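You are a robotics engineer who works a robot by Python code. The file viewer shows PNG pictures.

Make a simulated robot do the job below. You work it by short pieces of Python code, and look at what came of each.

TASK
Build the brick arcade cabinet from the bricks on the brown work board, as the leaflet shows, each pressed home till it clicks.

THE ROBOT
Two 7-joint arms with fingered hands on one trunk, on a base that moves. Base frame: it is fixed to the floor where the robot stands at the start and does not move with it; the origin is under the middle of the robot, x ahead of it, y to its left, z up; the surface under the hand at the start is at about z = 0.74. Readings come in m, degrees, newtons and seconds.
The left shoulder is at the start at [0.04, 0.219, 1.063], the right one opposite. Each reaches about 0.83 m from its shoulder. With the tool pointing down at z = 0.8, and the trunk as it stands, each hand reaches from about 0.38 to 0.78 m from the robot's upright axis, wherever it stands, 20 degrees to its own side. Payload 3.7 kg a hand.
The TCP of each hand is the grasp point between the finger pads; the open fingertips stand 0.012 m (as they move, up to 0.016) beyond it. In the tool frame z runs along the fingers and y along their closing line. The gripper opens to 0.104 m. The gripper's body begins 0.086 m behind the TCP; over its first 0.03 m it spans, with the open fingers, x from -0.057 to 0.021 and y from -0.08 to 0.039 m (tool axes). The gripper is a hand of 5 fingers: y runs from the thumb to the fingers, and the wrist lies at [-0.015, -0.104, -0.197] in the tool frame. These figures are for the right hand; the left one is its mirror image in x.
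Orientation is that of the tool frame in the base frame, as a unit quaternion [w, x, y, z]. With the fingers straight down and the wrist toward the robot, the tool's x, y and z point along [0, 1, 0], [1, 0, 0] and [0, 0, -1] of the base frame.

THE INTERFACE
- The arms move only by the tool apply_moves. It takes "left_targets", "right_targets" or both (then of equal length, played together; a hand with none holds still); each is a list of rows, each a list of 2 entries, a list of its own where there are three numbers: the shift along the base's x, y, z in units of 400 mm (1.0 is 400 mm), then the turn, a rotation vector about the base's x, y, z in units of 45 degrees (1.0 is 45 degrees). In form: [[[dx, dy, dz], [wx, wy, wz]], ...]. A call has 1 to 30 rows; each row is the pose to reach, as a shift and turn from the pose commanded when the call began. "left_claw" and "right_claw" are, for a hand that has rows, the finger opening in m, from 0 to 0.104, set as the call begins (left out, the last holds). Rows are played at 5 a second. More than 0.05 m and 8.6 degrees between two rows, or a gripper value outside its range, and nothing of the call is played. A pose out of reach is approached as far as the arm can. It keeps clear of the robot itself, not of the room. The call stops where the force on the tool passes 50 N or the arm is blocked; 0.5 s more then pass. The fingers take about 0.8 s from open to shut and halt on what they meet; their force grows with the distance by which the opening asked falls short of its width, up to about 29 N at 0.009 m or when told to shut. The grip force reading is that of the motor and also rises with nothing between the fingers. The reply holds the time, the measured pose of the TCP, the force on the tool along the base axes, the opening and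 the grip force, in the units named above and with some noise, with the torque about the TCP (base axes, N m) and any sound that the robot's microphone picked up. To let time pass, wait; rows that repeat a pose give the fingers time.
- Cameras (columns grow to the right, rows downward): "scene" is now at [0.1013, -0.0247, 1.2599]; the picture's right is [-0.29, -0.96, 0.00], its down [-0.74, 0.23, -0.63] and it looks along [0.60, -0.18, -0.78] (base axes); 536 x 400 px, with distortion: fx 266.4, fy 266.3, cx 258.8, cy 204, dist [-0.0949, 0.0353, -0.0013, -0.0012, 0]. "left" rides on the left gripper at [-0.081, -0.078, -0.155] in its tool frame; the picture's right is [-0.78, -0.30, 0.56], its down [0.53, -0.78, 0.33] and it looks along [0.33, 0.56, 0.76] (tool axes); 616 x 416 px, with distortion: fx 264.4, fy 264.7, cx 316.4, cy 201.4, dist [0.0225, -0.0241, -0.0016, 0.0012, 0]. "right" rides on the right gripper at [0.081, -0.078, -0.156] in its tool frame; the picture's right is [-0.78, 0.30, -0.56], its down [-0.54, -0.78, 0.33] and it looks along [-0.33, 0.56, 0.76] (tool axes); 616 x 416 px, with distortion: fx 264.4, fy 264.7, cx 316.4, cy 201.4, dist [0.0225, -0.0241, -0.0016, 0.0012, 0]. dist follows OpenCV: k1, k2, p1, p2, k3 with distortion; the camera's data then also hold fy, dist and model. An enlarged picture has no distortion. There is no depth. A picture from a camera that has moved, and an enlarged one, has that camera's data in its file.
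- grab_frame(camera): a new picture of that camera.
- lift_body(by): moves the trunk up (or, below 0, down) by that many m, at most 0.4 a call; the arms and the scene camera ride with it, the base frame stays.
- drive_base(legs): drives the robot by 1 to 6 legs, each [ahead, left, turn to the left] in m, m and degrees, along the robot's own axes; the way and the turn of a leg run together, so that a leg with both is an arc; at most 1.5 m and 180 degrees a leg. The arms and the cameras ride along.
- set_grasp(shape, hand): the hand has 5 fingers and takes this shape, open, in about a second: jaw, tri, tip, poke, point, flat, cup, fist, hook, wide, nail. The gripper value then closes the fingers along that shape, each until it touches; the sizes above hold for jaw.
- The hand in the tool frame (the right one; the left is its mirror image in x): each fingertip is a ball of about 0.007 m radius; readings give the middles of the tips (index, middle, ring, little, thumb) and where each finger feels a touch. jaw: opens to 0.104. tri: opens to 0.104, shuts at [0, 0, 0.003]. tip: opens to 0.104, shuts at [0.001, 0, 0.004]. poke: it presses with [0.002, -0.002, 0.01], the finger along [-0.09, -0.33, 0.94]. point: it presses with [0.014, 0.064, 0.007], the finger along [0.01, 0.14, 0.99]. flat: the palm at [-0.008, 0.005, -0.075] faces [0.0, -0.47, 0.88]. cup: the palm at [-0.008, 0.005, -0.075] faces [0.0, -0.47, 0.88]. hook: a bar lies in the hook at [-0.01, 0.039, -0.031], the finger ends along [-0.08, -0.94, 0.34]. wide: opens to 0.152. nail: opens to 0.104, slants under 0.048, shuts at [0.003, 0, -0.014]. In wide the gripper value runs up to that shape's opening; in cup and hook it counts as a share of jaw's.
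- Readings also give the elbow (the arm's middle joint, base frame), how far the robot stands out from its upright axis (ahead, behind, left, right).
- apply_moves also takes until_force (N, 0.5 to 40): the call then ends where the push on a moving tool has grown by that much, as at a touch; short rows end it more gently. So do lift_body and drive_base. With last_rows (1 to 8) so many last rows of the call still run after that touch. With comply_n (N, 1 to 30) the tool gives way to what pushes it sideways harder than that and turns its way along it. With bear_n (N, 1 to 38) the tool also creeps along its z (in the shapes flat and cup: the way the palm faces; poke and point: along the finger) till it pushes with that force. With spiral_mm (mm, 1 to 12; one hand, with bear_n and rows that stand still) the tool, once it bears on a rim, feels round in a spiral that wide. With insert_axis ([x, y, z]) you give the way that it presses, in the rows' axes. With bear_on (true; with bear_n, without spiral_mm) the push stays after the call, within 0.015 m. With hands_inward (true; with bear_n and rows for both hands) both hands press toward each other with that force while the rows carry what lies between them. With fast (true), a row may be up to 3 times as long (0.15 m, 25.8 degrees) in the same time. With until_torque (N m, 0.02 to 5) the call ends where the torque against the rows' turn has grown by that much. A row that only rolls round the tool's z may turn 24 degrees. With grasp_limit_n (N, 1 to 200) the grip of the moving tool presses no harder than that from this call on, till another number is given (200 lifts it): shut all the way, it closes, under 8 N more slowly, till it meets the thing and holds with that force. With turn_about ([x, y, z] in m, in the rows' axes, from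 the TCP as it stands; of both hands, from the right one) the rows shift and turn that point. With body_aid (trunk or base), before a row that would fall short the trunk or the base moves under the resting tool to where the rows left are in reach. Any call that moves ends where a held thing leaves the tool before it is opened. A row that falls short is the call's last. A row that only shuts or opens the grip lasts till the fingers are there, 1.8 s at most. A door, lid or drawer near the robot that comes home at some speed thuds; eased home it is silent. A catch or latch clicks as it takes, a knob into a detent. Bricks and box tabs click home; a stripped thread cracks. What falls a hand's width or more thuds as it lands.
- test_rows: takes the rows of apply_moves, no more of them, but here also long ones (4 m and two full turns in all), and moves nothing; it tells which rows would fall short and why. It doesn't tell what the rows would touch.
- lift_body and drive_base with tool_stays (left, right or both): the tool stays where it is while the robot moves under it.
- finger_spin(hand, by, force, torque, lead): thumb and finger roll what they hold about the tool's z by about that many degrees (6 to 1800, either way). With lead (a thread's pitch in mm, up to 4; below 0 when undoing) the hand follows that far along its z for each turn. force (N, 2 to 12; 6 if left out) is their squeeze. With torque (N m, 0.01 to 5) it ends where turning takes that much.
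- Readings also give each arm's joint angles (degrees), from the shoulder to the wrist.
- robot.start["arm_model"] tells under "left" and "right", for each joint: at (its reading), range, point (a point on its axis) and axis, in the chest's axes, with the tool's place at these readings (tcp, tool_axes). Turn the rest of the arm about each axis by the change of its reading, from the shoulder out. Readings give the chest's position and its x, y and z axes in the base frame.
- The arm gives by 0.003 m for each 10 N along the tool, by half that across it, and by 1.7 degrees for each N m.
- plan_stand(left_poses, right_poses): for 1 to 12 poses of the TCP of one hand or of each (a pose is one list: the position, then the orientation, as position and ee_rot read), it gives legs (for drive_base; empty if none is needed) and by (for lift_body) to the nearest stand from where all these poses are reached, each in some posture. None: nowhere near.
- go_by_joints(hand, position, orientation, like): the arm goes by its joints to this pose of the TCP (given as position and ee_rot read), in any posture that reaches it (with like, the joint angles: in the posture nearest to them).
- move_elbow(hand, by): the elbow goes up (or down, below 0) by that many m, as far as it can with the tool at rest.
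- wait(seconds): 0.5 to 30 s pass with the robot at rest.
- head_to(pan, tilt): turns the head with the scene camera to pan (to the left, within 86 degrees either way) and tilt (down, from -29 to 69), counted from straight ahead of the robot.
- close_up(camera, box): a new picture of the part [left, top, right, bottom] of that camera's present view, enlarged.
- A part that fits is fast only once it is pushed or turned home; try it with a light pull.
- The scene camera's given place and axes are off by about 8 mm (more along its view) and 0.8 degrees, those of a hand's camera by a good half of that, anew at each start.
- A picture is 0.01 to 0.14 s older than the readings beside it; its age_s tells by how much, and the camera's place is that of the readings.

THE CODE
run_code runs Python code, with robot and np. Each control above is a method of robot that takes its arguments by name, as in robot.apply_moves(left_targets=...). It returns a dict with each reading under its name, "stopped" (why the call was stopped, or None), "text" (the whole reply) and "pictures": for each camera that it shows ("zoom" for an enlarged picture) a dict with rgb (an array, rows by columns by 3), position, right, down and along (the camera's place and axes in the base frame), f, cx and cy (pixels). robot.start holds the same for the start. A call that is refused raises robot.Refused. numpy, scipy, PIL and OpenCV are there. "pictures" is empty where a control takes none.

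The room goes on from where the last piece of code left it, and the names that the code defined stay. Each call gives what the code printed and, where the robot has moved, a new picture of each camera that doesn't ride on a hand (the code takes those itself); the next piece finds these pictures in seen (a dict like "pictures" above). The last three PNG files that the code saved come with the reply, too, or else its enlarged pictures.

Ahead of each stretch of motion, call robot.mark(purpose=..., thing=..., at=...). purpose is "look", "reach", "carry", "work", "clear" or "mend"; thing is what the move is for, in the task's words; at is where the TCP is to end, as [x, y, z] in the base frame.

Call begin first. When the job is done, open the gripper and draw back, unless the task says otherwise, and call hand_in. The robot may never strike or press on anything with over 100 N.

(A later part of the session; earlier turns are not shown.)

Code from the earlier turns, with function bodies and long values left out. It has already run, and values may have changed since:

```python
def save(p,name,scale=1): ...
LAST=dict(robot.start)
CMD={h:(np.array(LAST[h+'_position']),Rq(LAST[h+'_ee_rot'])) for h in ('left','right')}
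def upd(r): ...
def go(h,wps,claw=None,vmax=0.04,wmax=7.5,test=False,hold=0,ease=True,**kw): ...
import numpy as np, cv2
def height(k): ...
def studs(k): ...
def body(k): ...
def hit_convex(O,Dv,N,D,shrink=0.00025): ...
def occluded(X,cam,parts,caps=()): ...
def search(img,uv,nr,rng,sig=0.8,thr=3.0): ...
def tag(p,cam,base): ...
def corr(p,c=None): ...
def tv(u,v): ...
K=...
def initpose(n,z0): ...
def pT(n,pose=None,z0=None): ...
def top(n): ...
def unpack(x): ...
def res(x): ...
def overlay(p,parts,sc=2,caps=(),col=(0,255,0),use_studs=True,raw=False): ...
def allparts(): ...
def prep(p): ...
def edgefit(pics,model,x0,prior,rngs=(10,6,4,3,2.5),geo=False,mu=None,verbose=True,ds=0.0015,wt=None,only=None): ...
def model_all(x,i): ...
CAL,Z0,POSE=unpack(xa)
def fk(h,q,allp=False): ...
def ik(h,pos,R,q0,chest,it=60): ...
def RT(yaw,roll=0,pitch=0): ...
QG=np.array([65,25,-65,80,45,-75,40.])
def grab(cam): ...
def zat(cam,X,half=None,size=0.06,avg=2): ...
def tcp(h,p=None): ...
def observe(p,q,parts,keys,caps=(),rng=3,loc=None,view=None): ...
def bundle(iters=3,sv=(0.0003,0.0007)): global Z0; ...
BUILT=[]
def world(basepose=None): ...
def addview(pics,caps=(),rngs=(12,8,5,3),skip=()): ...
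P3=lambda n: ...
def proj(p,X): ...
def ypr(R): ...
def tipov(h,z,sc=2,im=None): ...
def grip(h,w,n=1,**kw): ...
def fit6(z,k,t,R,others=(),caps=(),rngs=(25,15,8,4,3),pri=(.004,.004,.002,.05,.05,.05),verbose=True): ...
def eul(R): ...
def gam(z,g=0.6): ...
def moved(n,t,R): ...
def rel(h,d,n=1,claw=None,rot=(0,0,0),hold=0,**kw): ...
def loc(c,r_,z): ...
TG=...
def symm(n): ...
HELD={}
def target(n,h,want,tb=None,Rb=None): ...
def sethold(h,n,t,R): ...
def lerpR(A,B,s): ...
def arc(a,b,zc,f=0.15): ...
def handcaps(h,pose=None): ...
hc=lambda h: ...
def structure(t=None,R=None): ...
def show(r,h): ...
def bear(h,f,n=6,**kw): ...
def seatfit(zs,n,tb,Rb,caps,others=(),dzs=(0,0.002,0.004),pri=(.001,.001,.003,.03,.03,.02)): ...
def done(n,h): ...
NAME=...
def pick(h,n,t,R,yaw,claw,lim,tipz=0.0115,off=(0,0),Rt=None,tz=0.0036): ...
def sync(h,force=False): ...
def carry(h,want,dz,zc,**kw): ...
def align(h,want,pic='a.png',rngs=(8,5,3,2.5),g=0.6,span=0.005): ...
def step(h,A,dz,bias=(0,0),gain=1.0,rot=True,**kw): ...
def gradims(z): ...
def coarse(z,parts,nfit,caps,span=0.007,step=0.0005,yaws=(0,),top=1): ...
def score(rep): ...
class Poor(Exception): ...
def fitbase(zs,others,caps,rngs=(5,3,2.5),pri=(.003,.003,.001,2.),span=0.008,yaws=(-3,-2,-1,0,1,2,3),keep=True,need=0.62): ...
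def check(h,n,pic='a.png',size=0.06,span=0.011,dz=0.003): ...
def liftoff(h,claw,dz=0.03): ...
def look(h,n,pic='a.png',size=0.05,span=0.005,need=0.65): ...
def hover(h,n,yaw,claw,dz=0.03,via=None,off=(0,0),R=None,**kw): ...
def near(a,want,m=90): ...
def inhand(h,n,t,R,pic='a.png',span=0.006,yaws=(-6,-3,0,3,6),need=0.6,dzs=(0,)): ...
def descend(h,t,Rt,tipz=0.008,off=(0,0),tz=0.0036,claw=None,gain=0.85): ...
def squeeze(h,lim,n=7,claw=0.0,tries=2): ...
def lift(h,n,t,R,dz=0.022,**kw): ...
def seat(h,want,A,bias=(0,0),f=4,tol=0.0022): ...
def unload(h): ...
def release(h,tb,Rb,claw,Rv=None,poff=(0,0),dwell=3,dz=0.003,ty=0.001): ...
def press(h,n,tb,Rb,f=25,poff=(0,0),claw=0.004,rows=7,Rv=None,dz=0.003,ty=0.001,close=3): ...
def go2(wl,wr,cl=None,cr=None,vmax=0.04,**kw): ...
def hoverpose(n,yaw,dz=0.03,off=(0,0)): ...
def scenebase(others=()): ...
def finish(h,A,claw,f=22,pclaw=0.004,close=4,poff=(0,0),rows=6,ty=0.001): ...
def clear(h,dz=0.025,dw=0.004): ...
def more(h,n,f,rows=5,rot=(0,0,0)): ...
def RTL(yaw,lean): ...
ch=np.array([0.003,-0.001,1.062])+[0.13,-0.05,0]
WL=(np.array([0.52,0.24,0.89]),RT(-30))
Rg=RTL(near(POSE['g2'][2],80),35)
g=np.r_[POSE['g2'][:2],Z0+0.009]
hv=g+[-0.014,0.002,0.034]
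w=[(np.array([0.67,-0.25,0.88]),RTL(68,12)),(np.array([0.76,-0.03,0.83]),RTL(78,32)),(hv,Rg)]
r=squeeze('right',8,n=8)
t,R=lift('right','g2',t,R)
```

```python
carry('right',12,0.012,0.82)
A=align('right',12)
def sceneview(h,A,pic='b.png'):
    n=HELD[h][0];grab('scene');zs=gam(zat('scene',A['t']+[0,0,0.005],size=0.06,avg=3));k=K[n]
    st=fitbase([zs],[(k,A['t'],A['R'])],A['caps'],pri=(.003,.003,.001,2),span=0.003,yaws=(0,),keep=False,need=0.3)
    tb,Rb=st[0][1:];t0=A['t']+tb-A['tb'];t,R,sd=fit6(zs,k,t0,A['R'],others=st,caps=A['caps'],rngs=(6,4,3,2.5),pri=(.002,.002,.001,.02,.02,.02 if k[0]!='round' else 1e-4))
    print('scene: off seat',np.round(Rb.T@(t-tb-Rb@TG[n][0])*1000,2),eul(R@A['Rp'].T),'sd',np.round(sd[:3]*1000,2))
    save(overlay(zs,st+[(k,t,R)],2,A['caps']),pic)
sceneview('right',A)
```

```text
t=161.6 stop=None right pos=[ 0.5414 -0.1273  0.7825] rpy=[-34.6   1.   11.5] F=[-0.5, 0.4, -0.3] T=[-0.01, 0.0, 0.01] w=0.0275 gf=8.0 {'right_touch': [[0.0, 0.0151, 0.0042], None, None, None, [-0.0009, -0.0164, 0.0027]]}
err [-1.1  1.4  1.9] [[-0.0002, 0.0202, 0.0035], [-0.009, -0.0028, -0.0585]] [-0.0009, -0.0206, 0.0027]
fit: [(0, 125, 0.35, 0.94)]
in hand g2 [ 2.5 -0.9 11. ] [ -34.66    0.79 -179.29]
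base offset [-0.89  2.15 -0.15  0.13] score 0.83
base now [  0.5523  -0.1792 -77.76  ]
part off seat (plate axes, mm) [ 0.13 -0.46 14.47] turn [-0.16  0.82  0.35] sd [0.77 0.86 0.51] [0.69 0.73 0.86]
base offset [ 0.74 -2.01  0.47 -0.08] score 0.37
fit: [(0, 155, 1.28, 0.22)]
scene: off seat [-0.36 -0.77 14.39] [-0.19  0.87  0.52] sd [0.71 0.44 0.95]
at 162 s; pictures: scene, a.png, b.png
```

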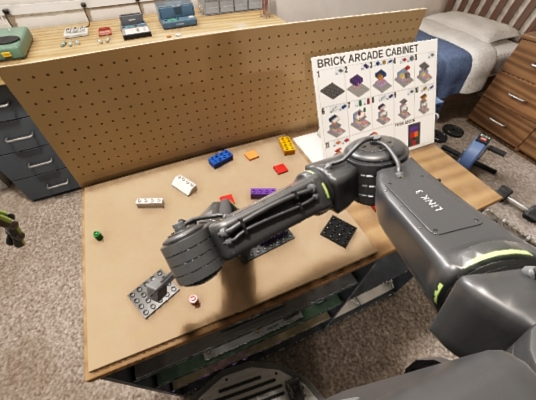

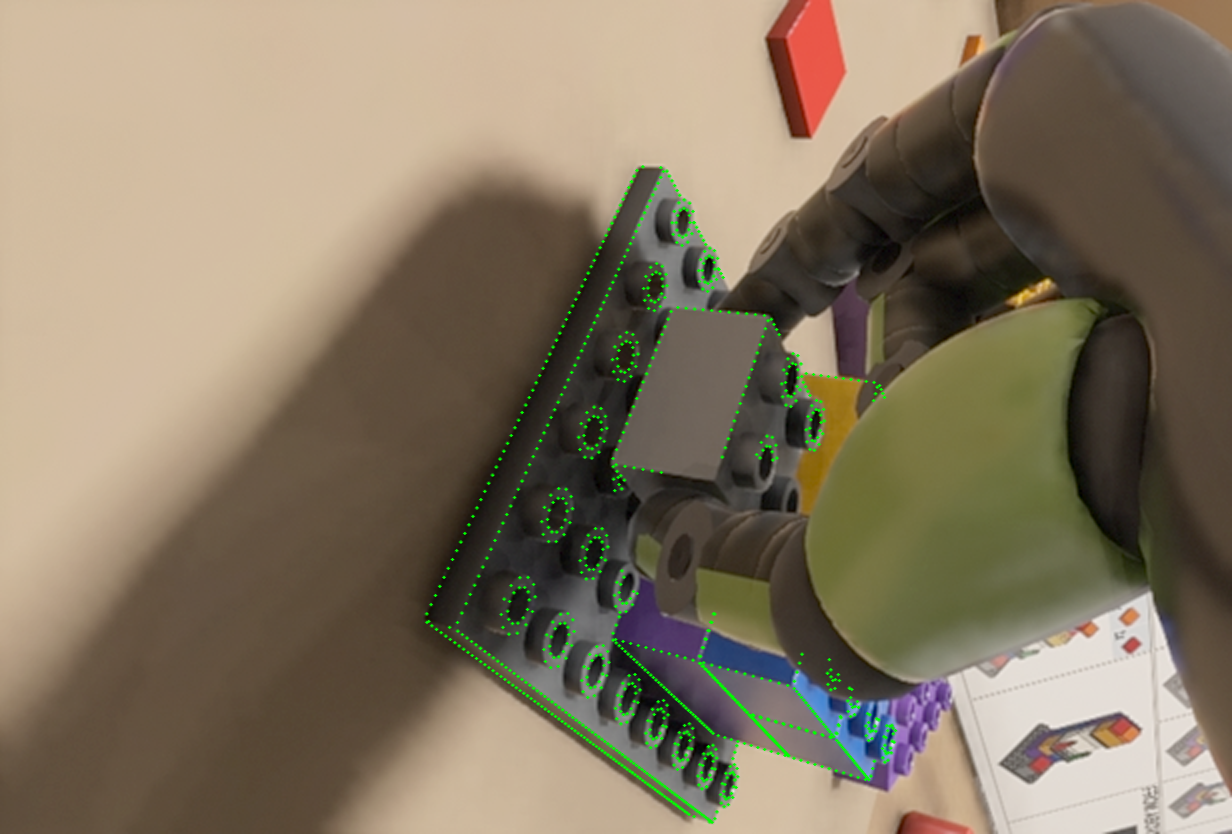

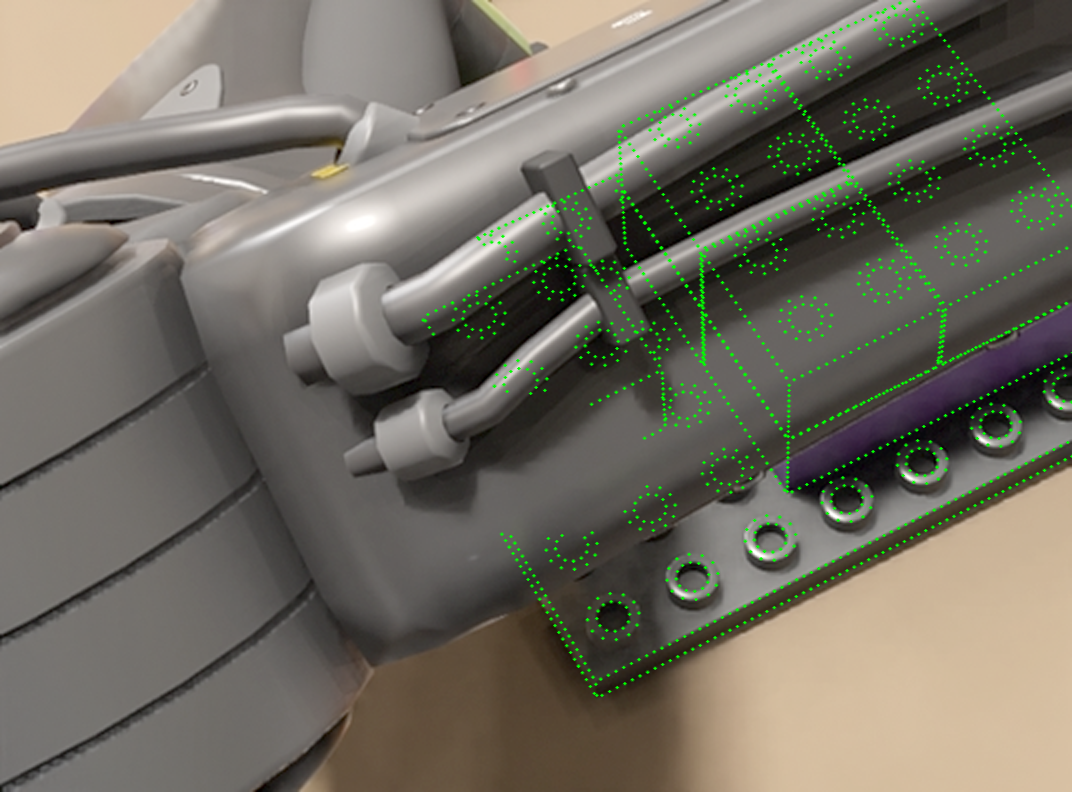

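```python
A,ok=seat('right',12,A,f=5)
```

```text
t=162.5 stop=None right pos=[ 0.5419 -0.1278  0.7727] rpy=[-35.    0.4  11.5] F=[0.0, 0.0, 0.1] T=[0.02, 0.05, 0.0] w=0.0275 gf=8.0 {'right_touch': [[-0.0004, 0.0144, 0.0038], None, None, None, [-0.0016, -0.0162, 0.003]]}
fit: [(0, 125, 0.25, 0.94)]
in hand g2 [ 2.6 -1.1 10.8] [ -34.69    0.68 -179.27]
base offset [ 1.24 -0.65 -1.1  -0.14] score 0.83
base now [  0.5535  -0.1799 -77.9   ]
part off seat (plate axes, mm) [-0.2  -0.72  5.36] turn [-0.14  0.11  0.27] sd [0.75 0.82 0.49] [0.66 0.68 0.83]
t=163.9 stop=stopped in row 4 (right hand): the force on the tool changed by as much as was asked; the commanded pose now lies on the row's line, as far along as the tool got right pos=[ 0.5454 -0.1277  0.7714] rpy=[-35.    0.4  11.3] F=[-1.0, -0.2, 1.3] T=[-0.01, -0.02, 0.0] w=0.0283 gf=7.9 {'right_touch': [[0.0001, 0.0148, 0.0047], None, None, None, [-0.0013, -0.017, 0.0028]]}
fit: [(0, 127, 0.26, 0.94)]
in hand g2 [ 2.2 -1.2 10.6] [ -34.17    0.51 -179.12]
base offset [ 0.67 -0.46  0.25 -0.02] score 0.82
base now [  0.5542  -0.1803 -77.92  ]
part off seat (plate axes, mm) [-0.79 -0.2   3.43] turn [-0.76  0.25  0.22] sd [0.74 0.82 0.48] [0.65 0.69 0.82]
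at 164 s; pictures: scene, a.png
```

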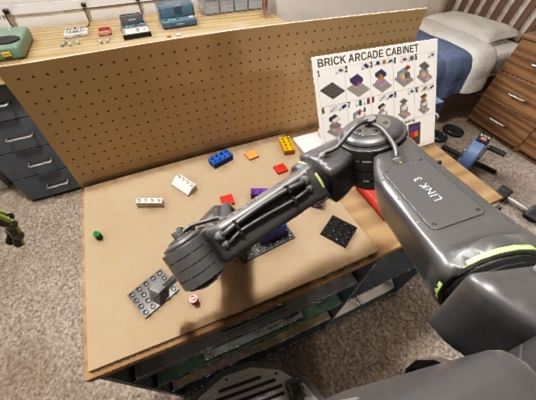

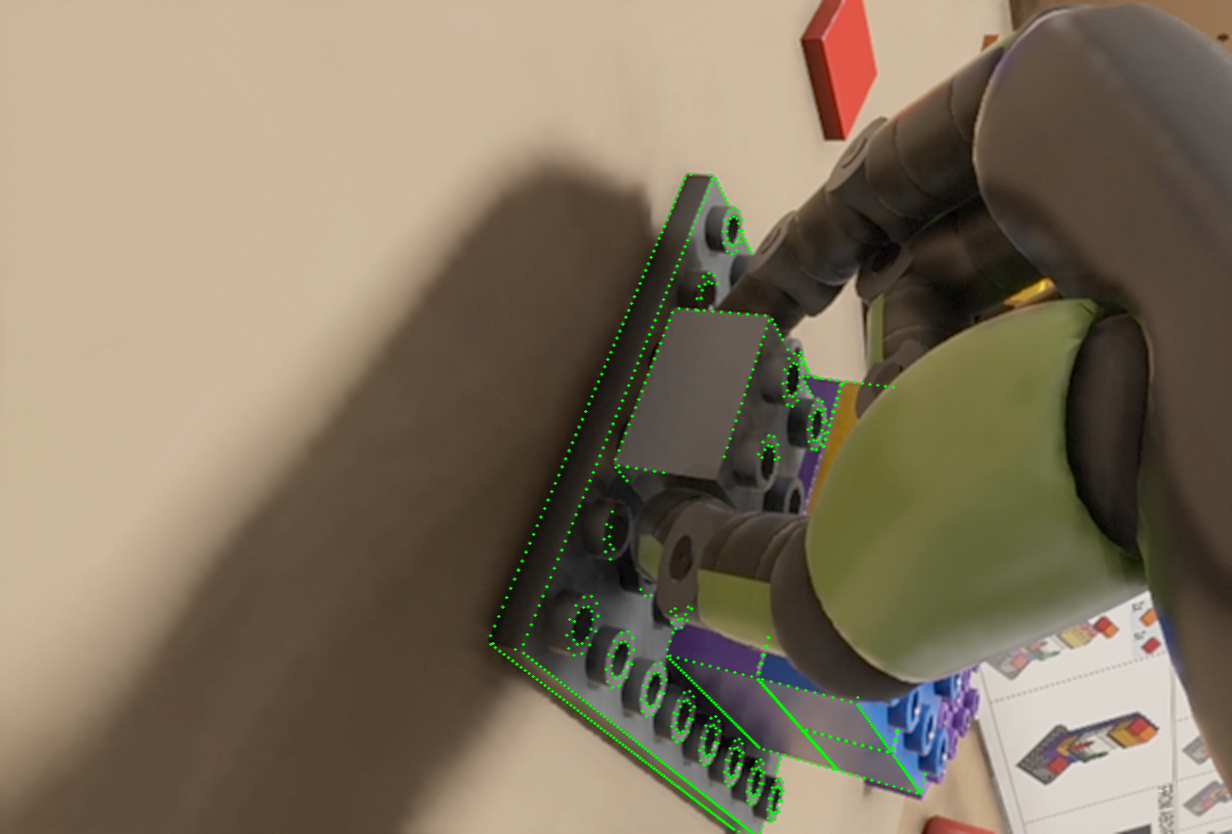

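```python
finish('right',A,0.041,f=30,pclaw=0.003,close=4,rows=7,ty=0.0)
```

```text
t=167.7 stop=None right pos=[ 0.5416 -0.1341  0.7955] rpy=[ 0.2 -0.3 11.6] F=[0.2, 0.7, -0.1] T=[-0.01, 0.01, -0.01] w=0.0408 gf=0.2 {}
base offset [ 0.12 -3.14  1.32  0.14] score 0.78
base now [  0.5543  -0.1835 -77.78  ]
base offset [ 0.03 -0.09  1.19  0.01] score 0.82
base now [  0.5544  -0.1836 -77.77  ]
g2 off seat mm [0.02 0.07 3.04] turn [-0.39 -0.83  0.25] score 0.9 sd z 0.89
t=169.2 stop=None right pos=[ 0.543  -0.1364  0.7968] rpy=[ 0.2 -0.3 11.8] F=[0.3, -0.7, -0.5] T=[-0.02, -0.01, 0.0] w=0.0065 gf=4.1 {}
t=171.1 stop=None right pos=[ 0.5443 -0.1339  0.7892] rpy=[ 0.5 -0.9 11.9] F=[-5.0, -2.9, 29.9] T=[-0.01, 0.24, 0.01] w=0.0043 gf=5.4 {'right_touch': [[0.003, 0.0029, 0.0076], None, None, None, [0.0018, -0.008, 0.0099]], 'heard': 'click'}
['right_mean force: [-1.65, -2.54, 20.97]', 'right_fingertips: [[0.0019, 0.0039, 0.0025], [-0.0088, -0.0041, -0.0535], [-0.025, -0.0061, -0.0619], [-0.0356, -0.0065, -0.0664], [-0.0008, -0.006, 0.0008]]', 'right_touch: [[0.003, 0.0029, 0.0076], -, -, -, [0.0018, -0.008, 0.0099]]', 'heard: click']
HEARD: click
base offset [-0.63  0.26  0.24  0.11] score 0.9
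base now [  0.5537  -0.1833 -77.66  ]
base offset [ 0.02 -0.05  0.15  0.01] score 0.89
base now [  0.5537  -0.1834 -77.65  ]
g2 off seat mm [-0.1  -0.09  0.37] turn [-0.07 -0.27  0.01] score 0.98 sd z 1.03
DONE
at 171 s; pictures: scene, b.png, a.png
```

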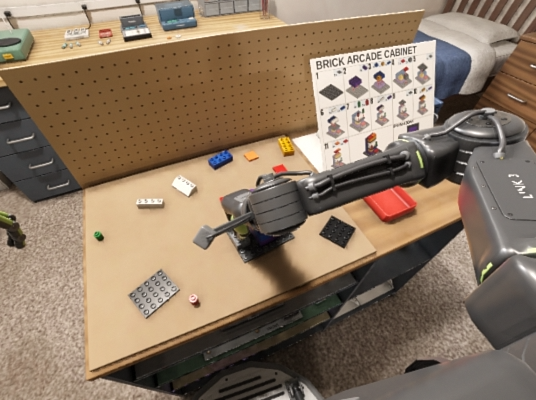

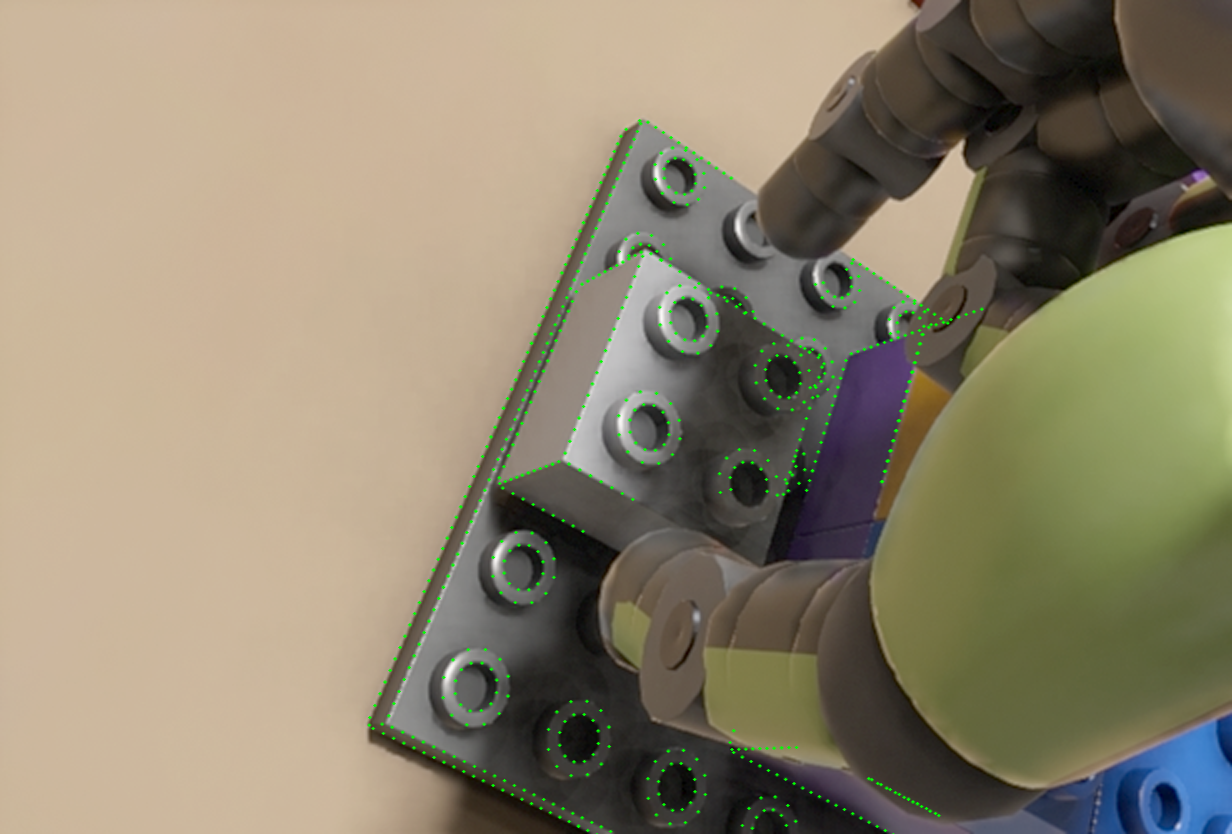

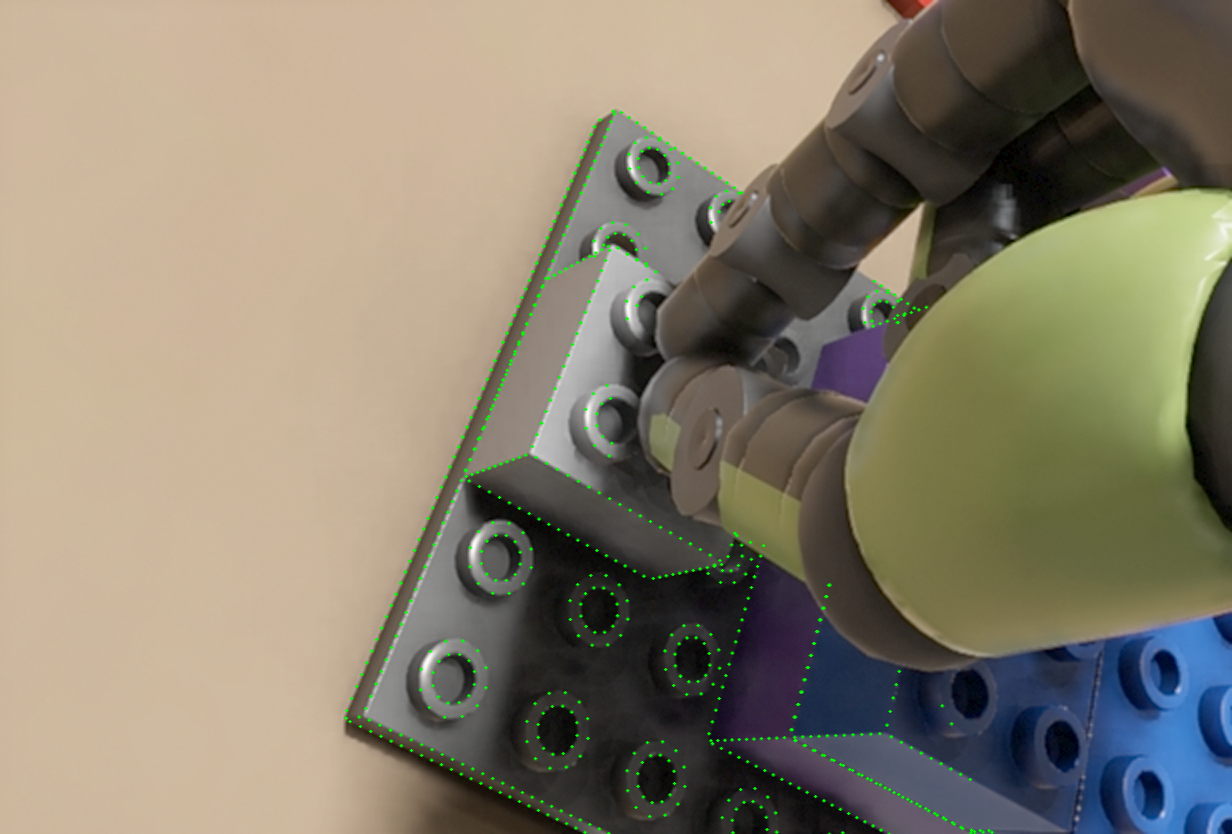

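```python
clear('right',dz=0.035)
hover('right','rT1',near(POSE['rT1'][2],5),0.041,dz=0.022)
t,R=look('right','rT1',size=0.045)
```

```text
t=172.4 stop=None right pos=[ 0.5456 -0.1354  0.8255] rpy=[ 0.1 -0.2 11.8] F=[0.6, 0.4, -0.1] T=[-0.01, 0.02, -0.03] w=0.01 gf=0.0 {}
t=174.7 stop=None right pos=[ 0.671  -0.1318  0.7858] rpy=[ 0.2 -0.   1.1] F=[0.3, 0.1, 0.2] T=[-0.02, -0.04, 0.02] w=0.04 gf=0.1 {}
err [1.9 0.3 1.7] [[0.0, 0.0271, 0.0043], [-0.0079, -0.004, -0.0472], [-0.0256, -0.0076, -0.0548], [-0.0359, -0.0082, -0.0618], [-0.0003, -0.0278, 0.0027]]
rT1 seen off [ 1.33 -0.13  0.16  0.14] score 0.88
at 175 s; pictures: scene, a.png
```

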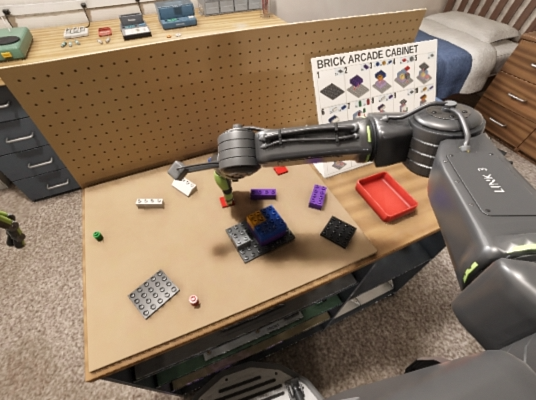

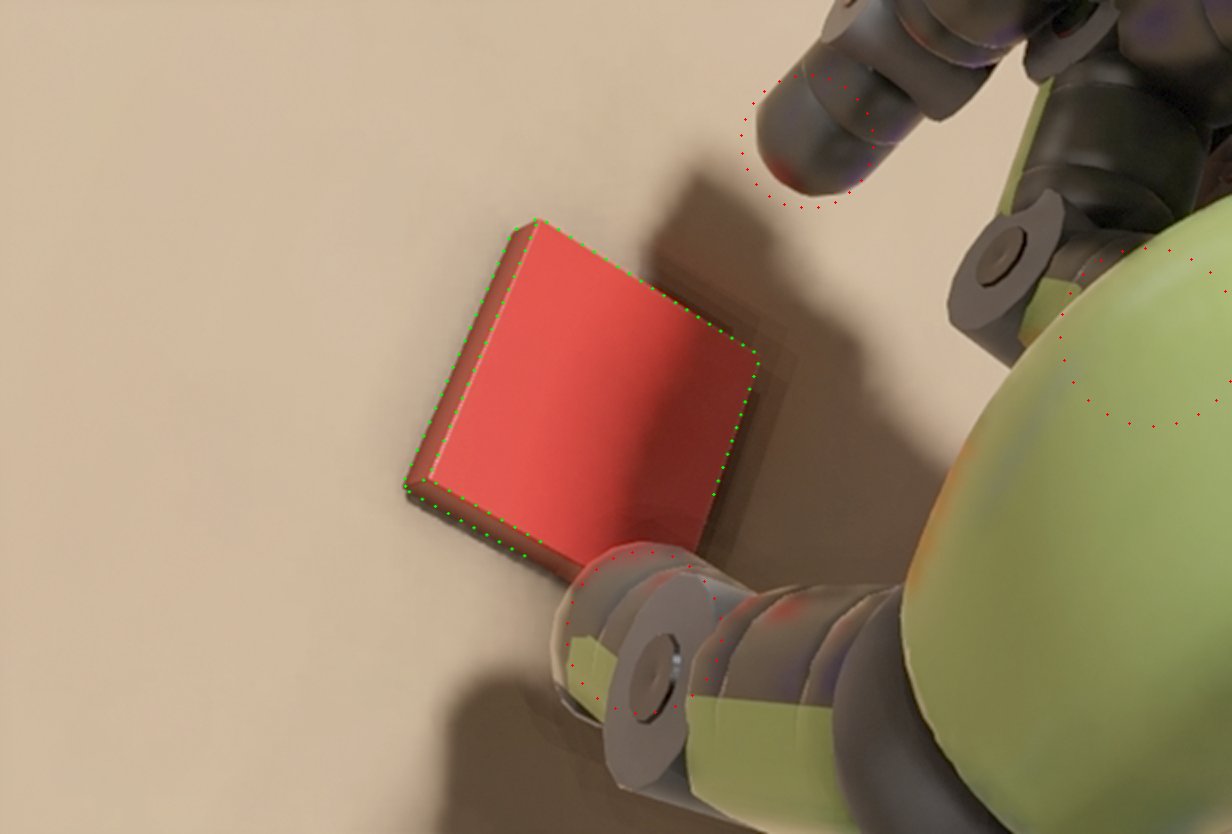

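```python
def flatpick(h,n,t,R,Rt,lim=5,off=(0,0),tipz=0.0072,rows=9,fb=2.5,tz=0.0036):
    descend(h,t,Rt,tipz=tipz,off=off,tz=tz)
    r=bear(h,fb,2);sync(h);p,Rm=tcp(h);print('tips over board',np.round([(p+Rm@f)[2]-t[2] for f in np.array(r[h+'_fingertips'])[[0,1,4]]],4))
    r=bear(h,fb,rows,grasp_limit_n=lim,**{h+'_claw':0.0});sync(h);p,Rm=tcp(h);print('tips over board',np.round([(p+Rm@f)[2]-t[2] for f in np.array(r[h+'_fingertips'])[[0,1,4]]],4))
    CMD[h]=(np.r_[CMD[h][0][:2],p[2]-0.0005*r[h+'_force'][2]],CMD[h][1]);return r
r=flatpick('right','rT1',t,R,RT(near(eul(R)[2],5)))
if r['right_gripper_force']>2 and r['right_grip_width']>0.02: t,R=lift('right','rT1',t,R)
```

```text
t=176.0 stop=None right pos=[ 0.6683 -0.1358  0.7624] rpy=[ 0.2 -0.   1.1] F=[-0.2, -0.1, 0.2] T=[-0.01, 0.02, 0.0] w=0.04 gf=0.1 {}
err [-2.9 -0.9  0.6]
t=176.6 stop=None right pos=[ 0.6693 -0.1354  0.7619] rpy=[ 0.2 -0.   1.1] F=[0.3, -0.7, 2.2] T=[0.01, -0.07, -0.02] w=0.04 gf=0.0 {'right_touch': [[0.0036, 0.0296, 0.0117], None, None, None, None]}
['right_mean force: [0.0, -0.45, 0.2]', 'right_fingertips: [[0.0, 0.0271, 0.0043], [-0.0079, -0.004, -0.0472], [-0.0256, -0.0076, -0.0548], [-0.0359, -0.0082, -0.0618], [-0.0003, -0.0278, 0.0027]]', 'right_touch: [[0.0036, 0.0296, 0.0117], -, -, -, -]']
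tips over board [0.0054 0.0569 0.007 ]
t=179.4 stop=None right pos=[ 0.67   -0.1337  0.7628] rpy=[ 0.2 -0.   1.1] F=[0.6, -0.9, 3.8] T=[0.02, 0.01, -0.01] w=0.0279 gf=5.1 {'right_touch': [[0.0001, 0.0148, 0.0084], None, None, None, [-0.0007, -0.0157, 0.0079]]}
['right_mean force: [1.15, -0.01, 3.32]', 'right_fingertips: [[0.0013, 0.0174, 0.0032], [-0.0075, -0.003, -0.0563], [-0.0257, -0.0049, -0.0645], [-0.0366, -0.0067, -0.0685], [-0.0003, -0.0183, 0.0021]]', 'right_touch: [[0.0001, 0.0148, 0.0084], -, -, -, [-0.0007, -0.0157, 0.0079]]']
tips over board [0.0088 0.0682 0.0098]
t=180.5 stop=None right pos=[ 0.6686 -0.1337  0.7839] rpy=[ 0.2 -0.   1.1] F=[-0.9, 0.1, -0.8] T=[0.02, 0.0, -0.02] w=0.0234 gf=4.9 {'right_touch': [[-0.0043, 0.0135, 0.0101], None, None, None, [-0.0043, -0.017, 0.011]]}
['right_fingertips: [[0.0008, 0.0137, 0.0037], [-0.0075, -0.003, -0.0563], [-0.0257, -0.0049, -0.0645], [-0.0366, -0.0067, -0.0685], [-0.0005, -0.0172, 0.0019]]', 'right_touch: [[-0.0043, 0.0135, 0.0101], -, -, -, [-0.0043, -0.017, 0.011]]']
score 0.98
in hand rT1 [ 0.7 -2.4 12.3] [ -0.56  -2.28 -90.09]
at 181 s; pictures: scene, a.png
```

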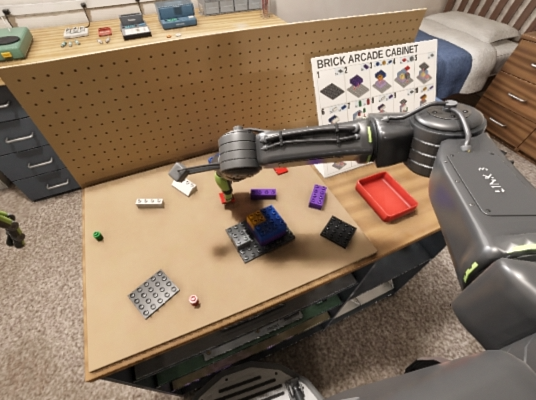

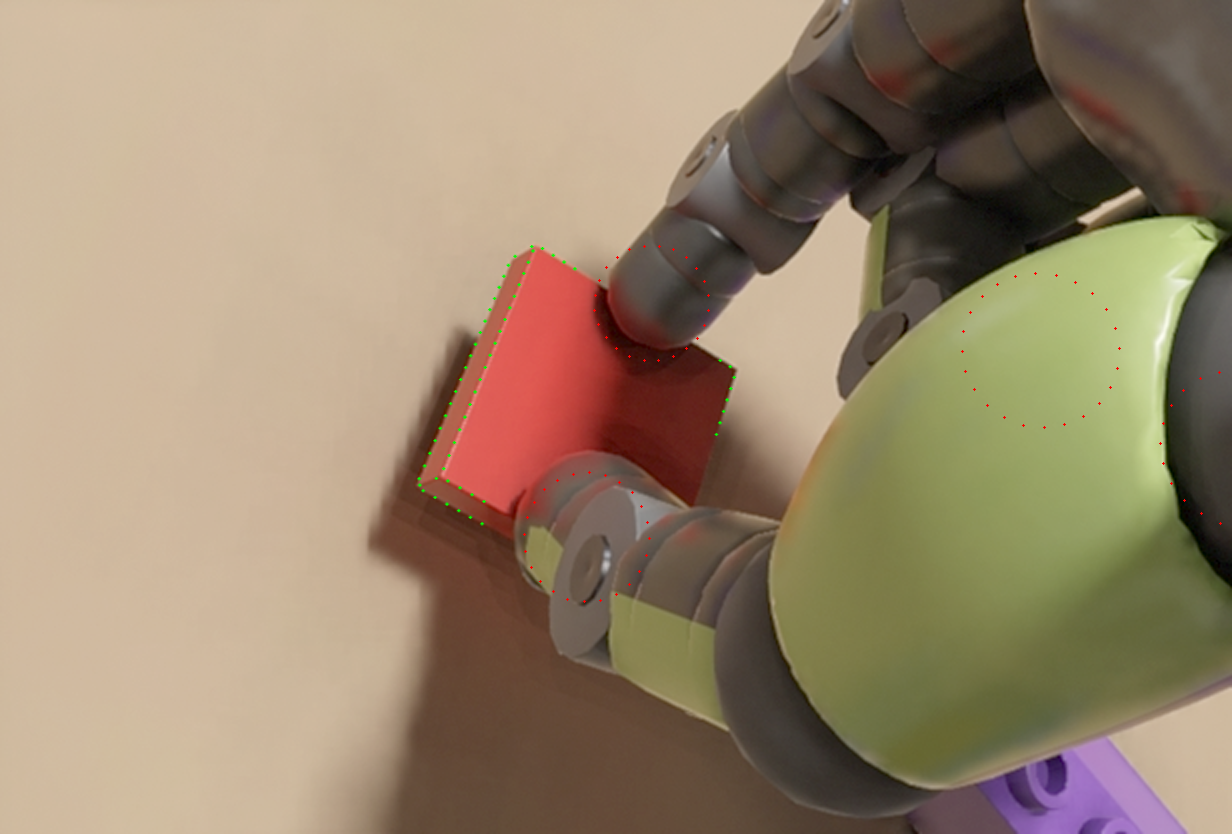

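```python
carry('right',12,0.012,0.82)
A=align('right',12)
```

```text
t=182.5 stop=None right pos=[ 0.5443 -0.1355  0.8024] rpy=[ 2.3 -0.5 12. ] F=[0.1, 0.2, 0.3] T=[0.01, 0.01, 0.0] w=0.0234 gf=4.5 {'right_touch': [[-0.0056, 0.0142, 0.0107], None, None, None, [-0.0049, -0.0171, 0.0099]]}
err [-2.  -0.9  2. ] [[0.0008, 0.0137, 0.0037], [-0.0075, -0.003, -0.0563]] [-0.0005, -0.0172, 0.0019]
fit: [(0, 65, 0.72, 0.55)]
in hand rT1 [ 0.8 -2.8 12.3] [ -0.53  -4.26 -90.2 ]
base offset [ 0.05 -1.47  0.55 -0.04] score 0.91
base now [  0.5538  -0.1848 -77.69  ]
part off seat (plate axes, mm) [-1.11 -2.33 13.4 ] turn [-2.06 -0.36 -0.66] sd [0.85 0.45 1.46] [1.71 1.56 0.84]
at 183 s; pictures: scene, a.png
```

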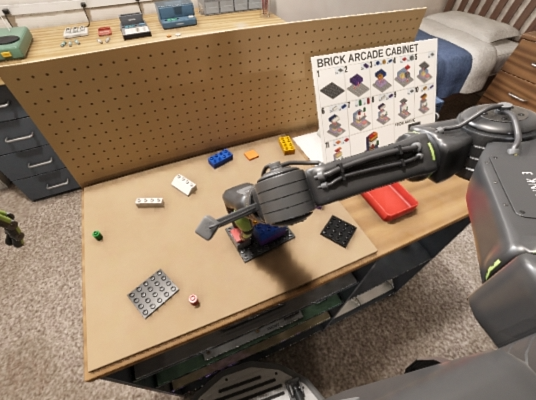

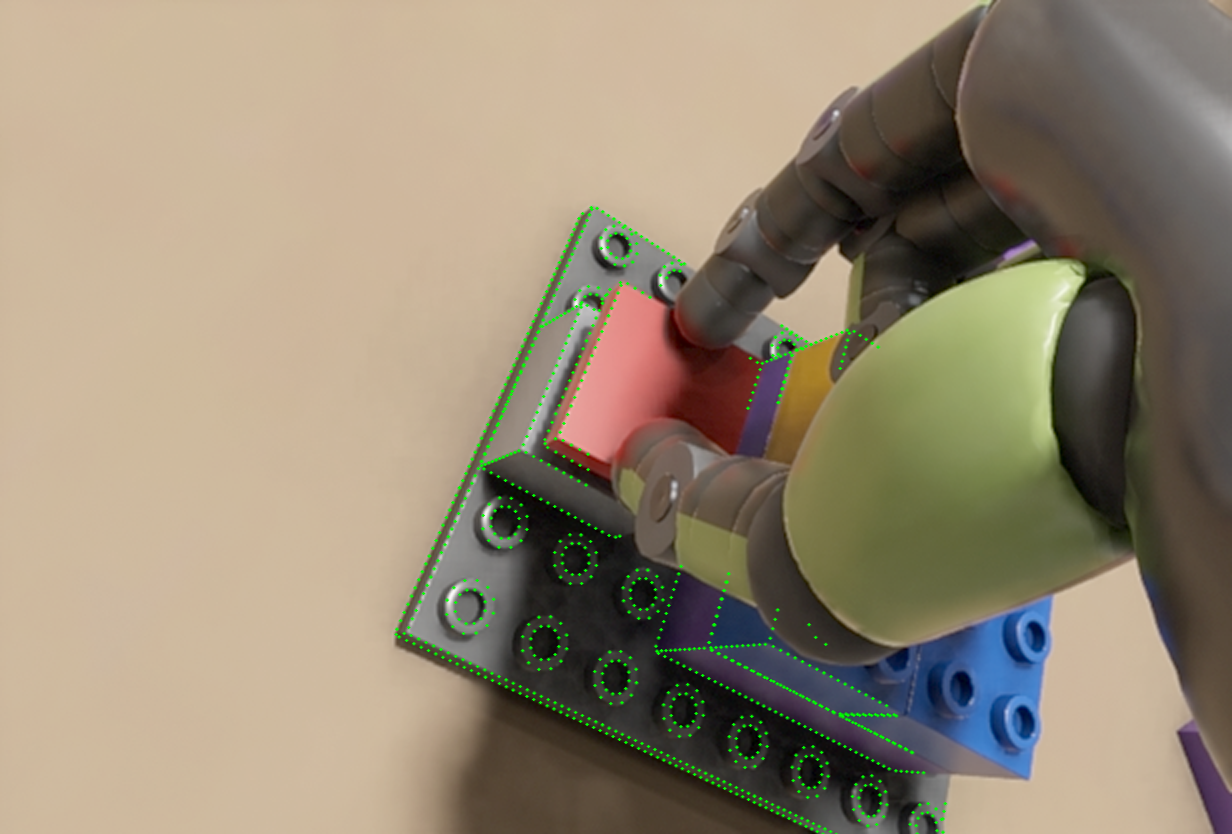

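```python
import inspect
print(TG);print(K);print(BUILT);print(HELD);print(POSE)
A=align('right',12)
zs=grab('scene');save(zs,'c.png',2)
```

```text
{'pC': (array([0.016 , 0.016 , 0.0064]), 0), 'pB': (array([ 0.016 , -0.016 ,  0.0064]), 0), 'y2': (array([0.    , 0.016 , 0.0256]), 0), 'b2': (array([ 0.    , -0.016 ,  0.0256]), 0), 'bA': (array([0.032 , 0.    , 0.0256]), 90), 'g2': (array([-0.048 ,  0.    ,  0.0064]), 0), 'rT1': (array([-0.048 ,  0.    ,  0.0256]), 0), 'p45': (array([0.008 , 0.    , 0.0448]), 0), 'bB': (array([0.032 , 0.    , 0.0512]), 90), 'ws': (array([0.    , 0.    , 0.0512]), -90), 'rR': (array([-0.024 ,  0.024 ,  0.0512]), 0), 'gR': (array([-0.024 , -0.024 ,  0.0512]), 0), 'pA': (array([0.032 , 0.    , 0.0704]), 90), 'w1': (array([0.008 , 0.    , 0.0704]), 90), 'p44': (array([0.016 , 0.    , 0.0896]), 0), 'ps': (array([0.032, 0.   , 0.096]), 90), 'y4': (array([0.   , 0.   , 0.096]), 90), 'rT2': (array([0.    , 0.016 , 0.1152]), 0), 'oT': (array([ 0.    , -0.016 ,  0.1152]), 0)}
{'base': ('plate', 8, 6), 'pA': ('brick', 4, 2), 'pB': ('brick', 4, 2), 'pC': ('brick', 4, 2), 'bA': ('brick', 4, 2), 'bB': ('brick', 4, 2), 'y4': ('brick', 4, 2), 'b2': ('brick', 2, 2), 'y2': ('brick', 2, 2), 'g2': ('brick', 2, 2), 'w1': ('brick', 4, 1), 'ws': ('slope', 4, 2), 'ps': ('slope', 4, 2), 'p45': ('plate', 5, 4), 'p44': ('plate', 4, 4), 'rT1': ('tile', 2, 2), 'rT2': ('tile', 2, 2), 'oT': ('tile', 2, 2), 'rR': ('round', 1, 1), 'gR': ('round', 1, 1)}
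[('pC', array([0.016 , 0.016 , 0.0064]), 0), ('pB', array([ 0.016 , -0.016 ,  0.0064]), 0), ('y2', array([0.    , 0.016 , 0.0256]), 0), ('b2', array([ 0.    , -0.016 ,  0.0256]), 0), ('bA', array([0.032 , 0.    , 0.0256]), 90), ('g2', array([-0.048 ,  0.    ,  0.0064]), 0)]
{'right': ('rT1', array([ 0.00081905, -0.00276649,  0.01229165]), array([[-0.99723512, -0.00423897,  0.07418987],
       [-0.0035459 ,  0.99994886,  0.00947104],
       [-0.07422622,  0.00918178, -0.99719916]]))}
{'base': array([  0.55379635,  -0.18483505, -77.69      ]), 'pA': array([  0.61049676,  -0.35201205, -37.03956003]), 'pB': array([ 6.32907994e-01, -9.33999061e-02, -1.45870000e+02]), 'pC': array([  0.77290018,   0.11064216, -64.15      ]), 'bA': array([ 0.64223567,  0.1298654 , -5.23276635]), 'bB': array([  0.8186978 ,  -0.15157862, -67.42748178]), 'y4': array([ 0.81930712, -0.35077029, -4.80958796]), 'b2': array([ 5.99662439e-01,  4.22617497e-02, -5.48474204e+01]), 'y2': array([   0.74672797,   -0.18724115, -110.86269585]), 'g2': array([ 8.24675579e-01,  2.94980201e-02, -9.97168640e+01]), 'w1': array([ 7.12499459e-01,  4.89648509e-02, -1.05966749e+02]), 'ws': array([ 7.47920086e-01, -3.86285961e-02, -1.45084161e+02]), 'ps': array([ 0.66527232, -0.2267211 , 72.60301177]), 'p45': array([ 4.82690110e-01,  5.75597358e-02, -6.03579464e+01]), 'p44': array([  0.50523819,  -0.35643147, -53.23930635]), 'rT1': array([  0.66960759,  -0.13430403, -88.5441069 ]), 'rT2': array([  0.7373868 ,  -0.30086299, -82.61076192]), 'oT': array([  0.81630832,  -0.24082622, -75.8874171 ]), 'rR': array([ 0.44277328, -0.01722749,  8.43469311]), 'gR': array([0.64942674, 0.16987442, 0.16813513])}
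fit: [(0, 65, 0.22, 0.91)]
in hand rT1 [ 0.6 -2.7 12.1] [ -0.59  -5.98 -90.11]
base offset [0.01 0.   0.54 0.  ] score 0.9
base now [  0.5538  -0.1848 -77.69  ]
part off seat (plate axes, mm) [-0.85 -2.25 13.58] turn [-3.76 -0.68 -0.56] sd [0.78 0.42 1.3 ] [1.31 1.46 0.73]
at 183 s; pictures: a.png, c.png
```

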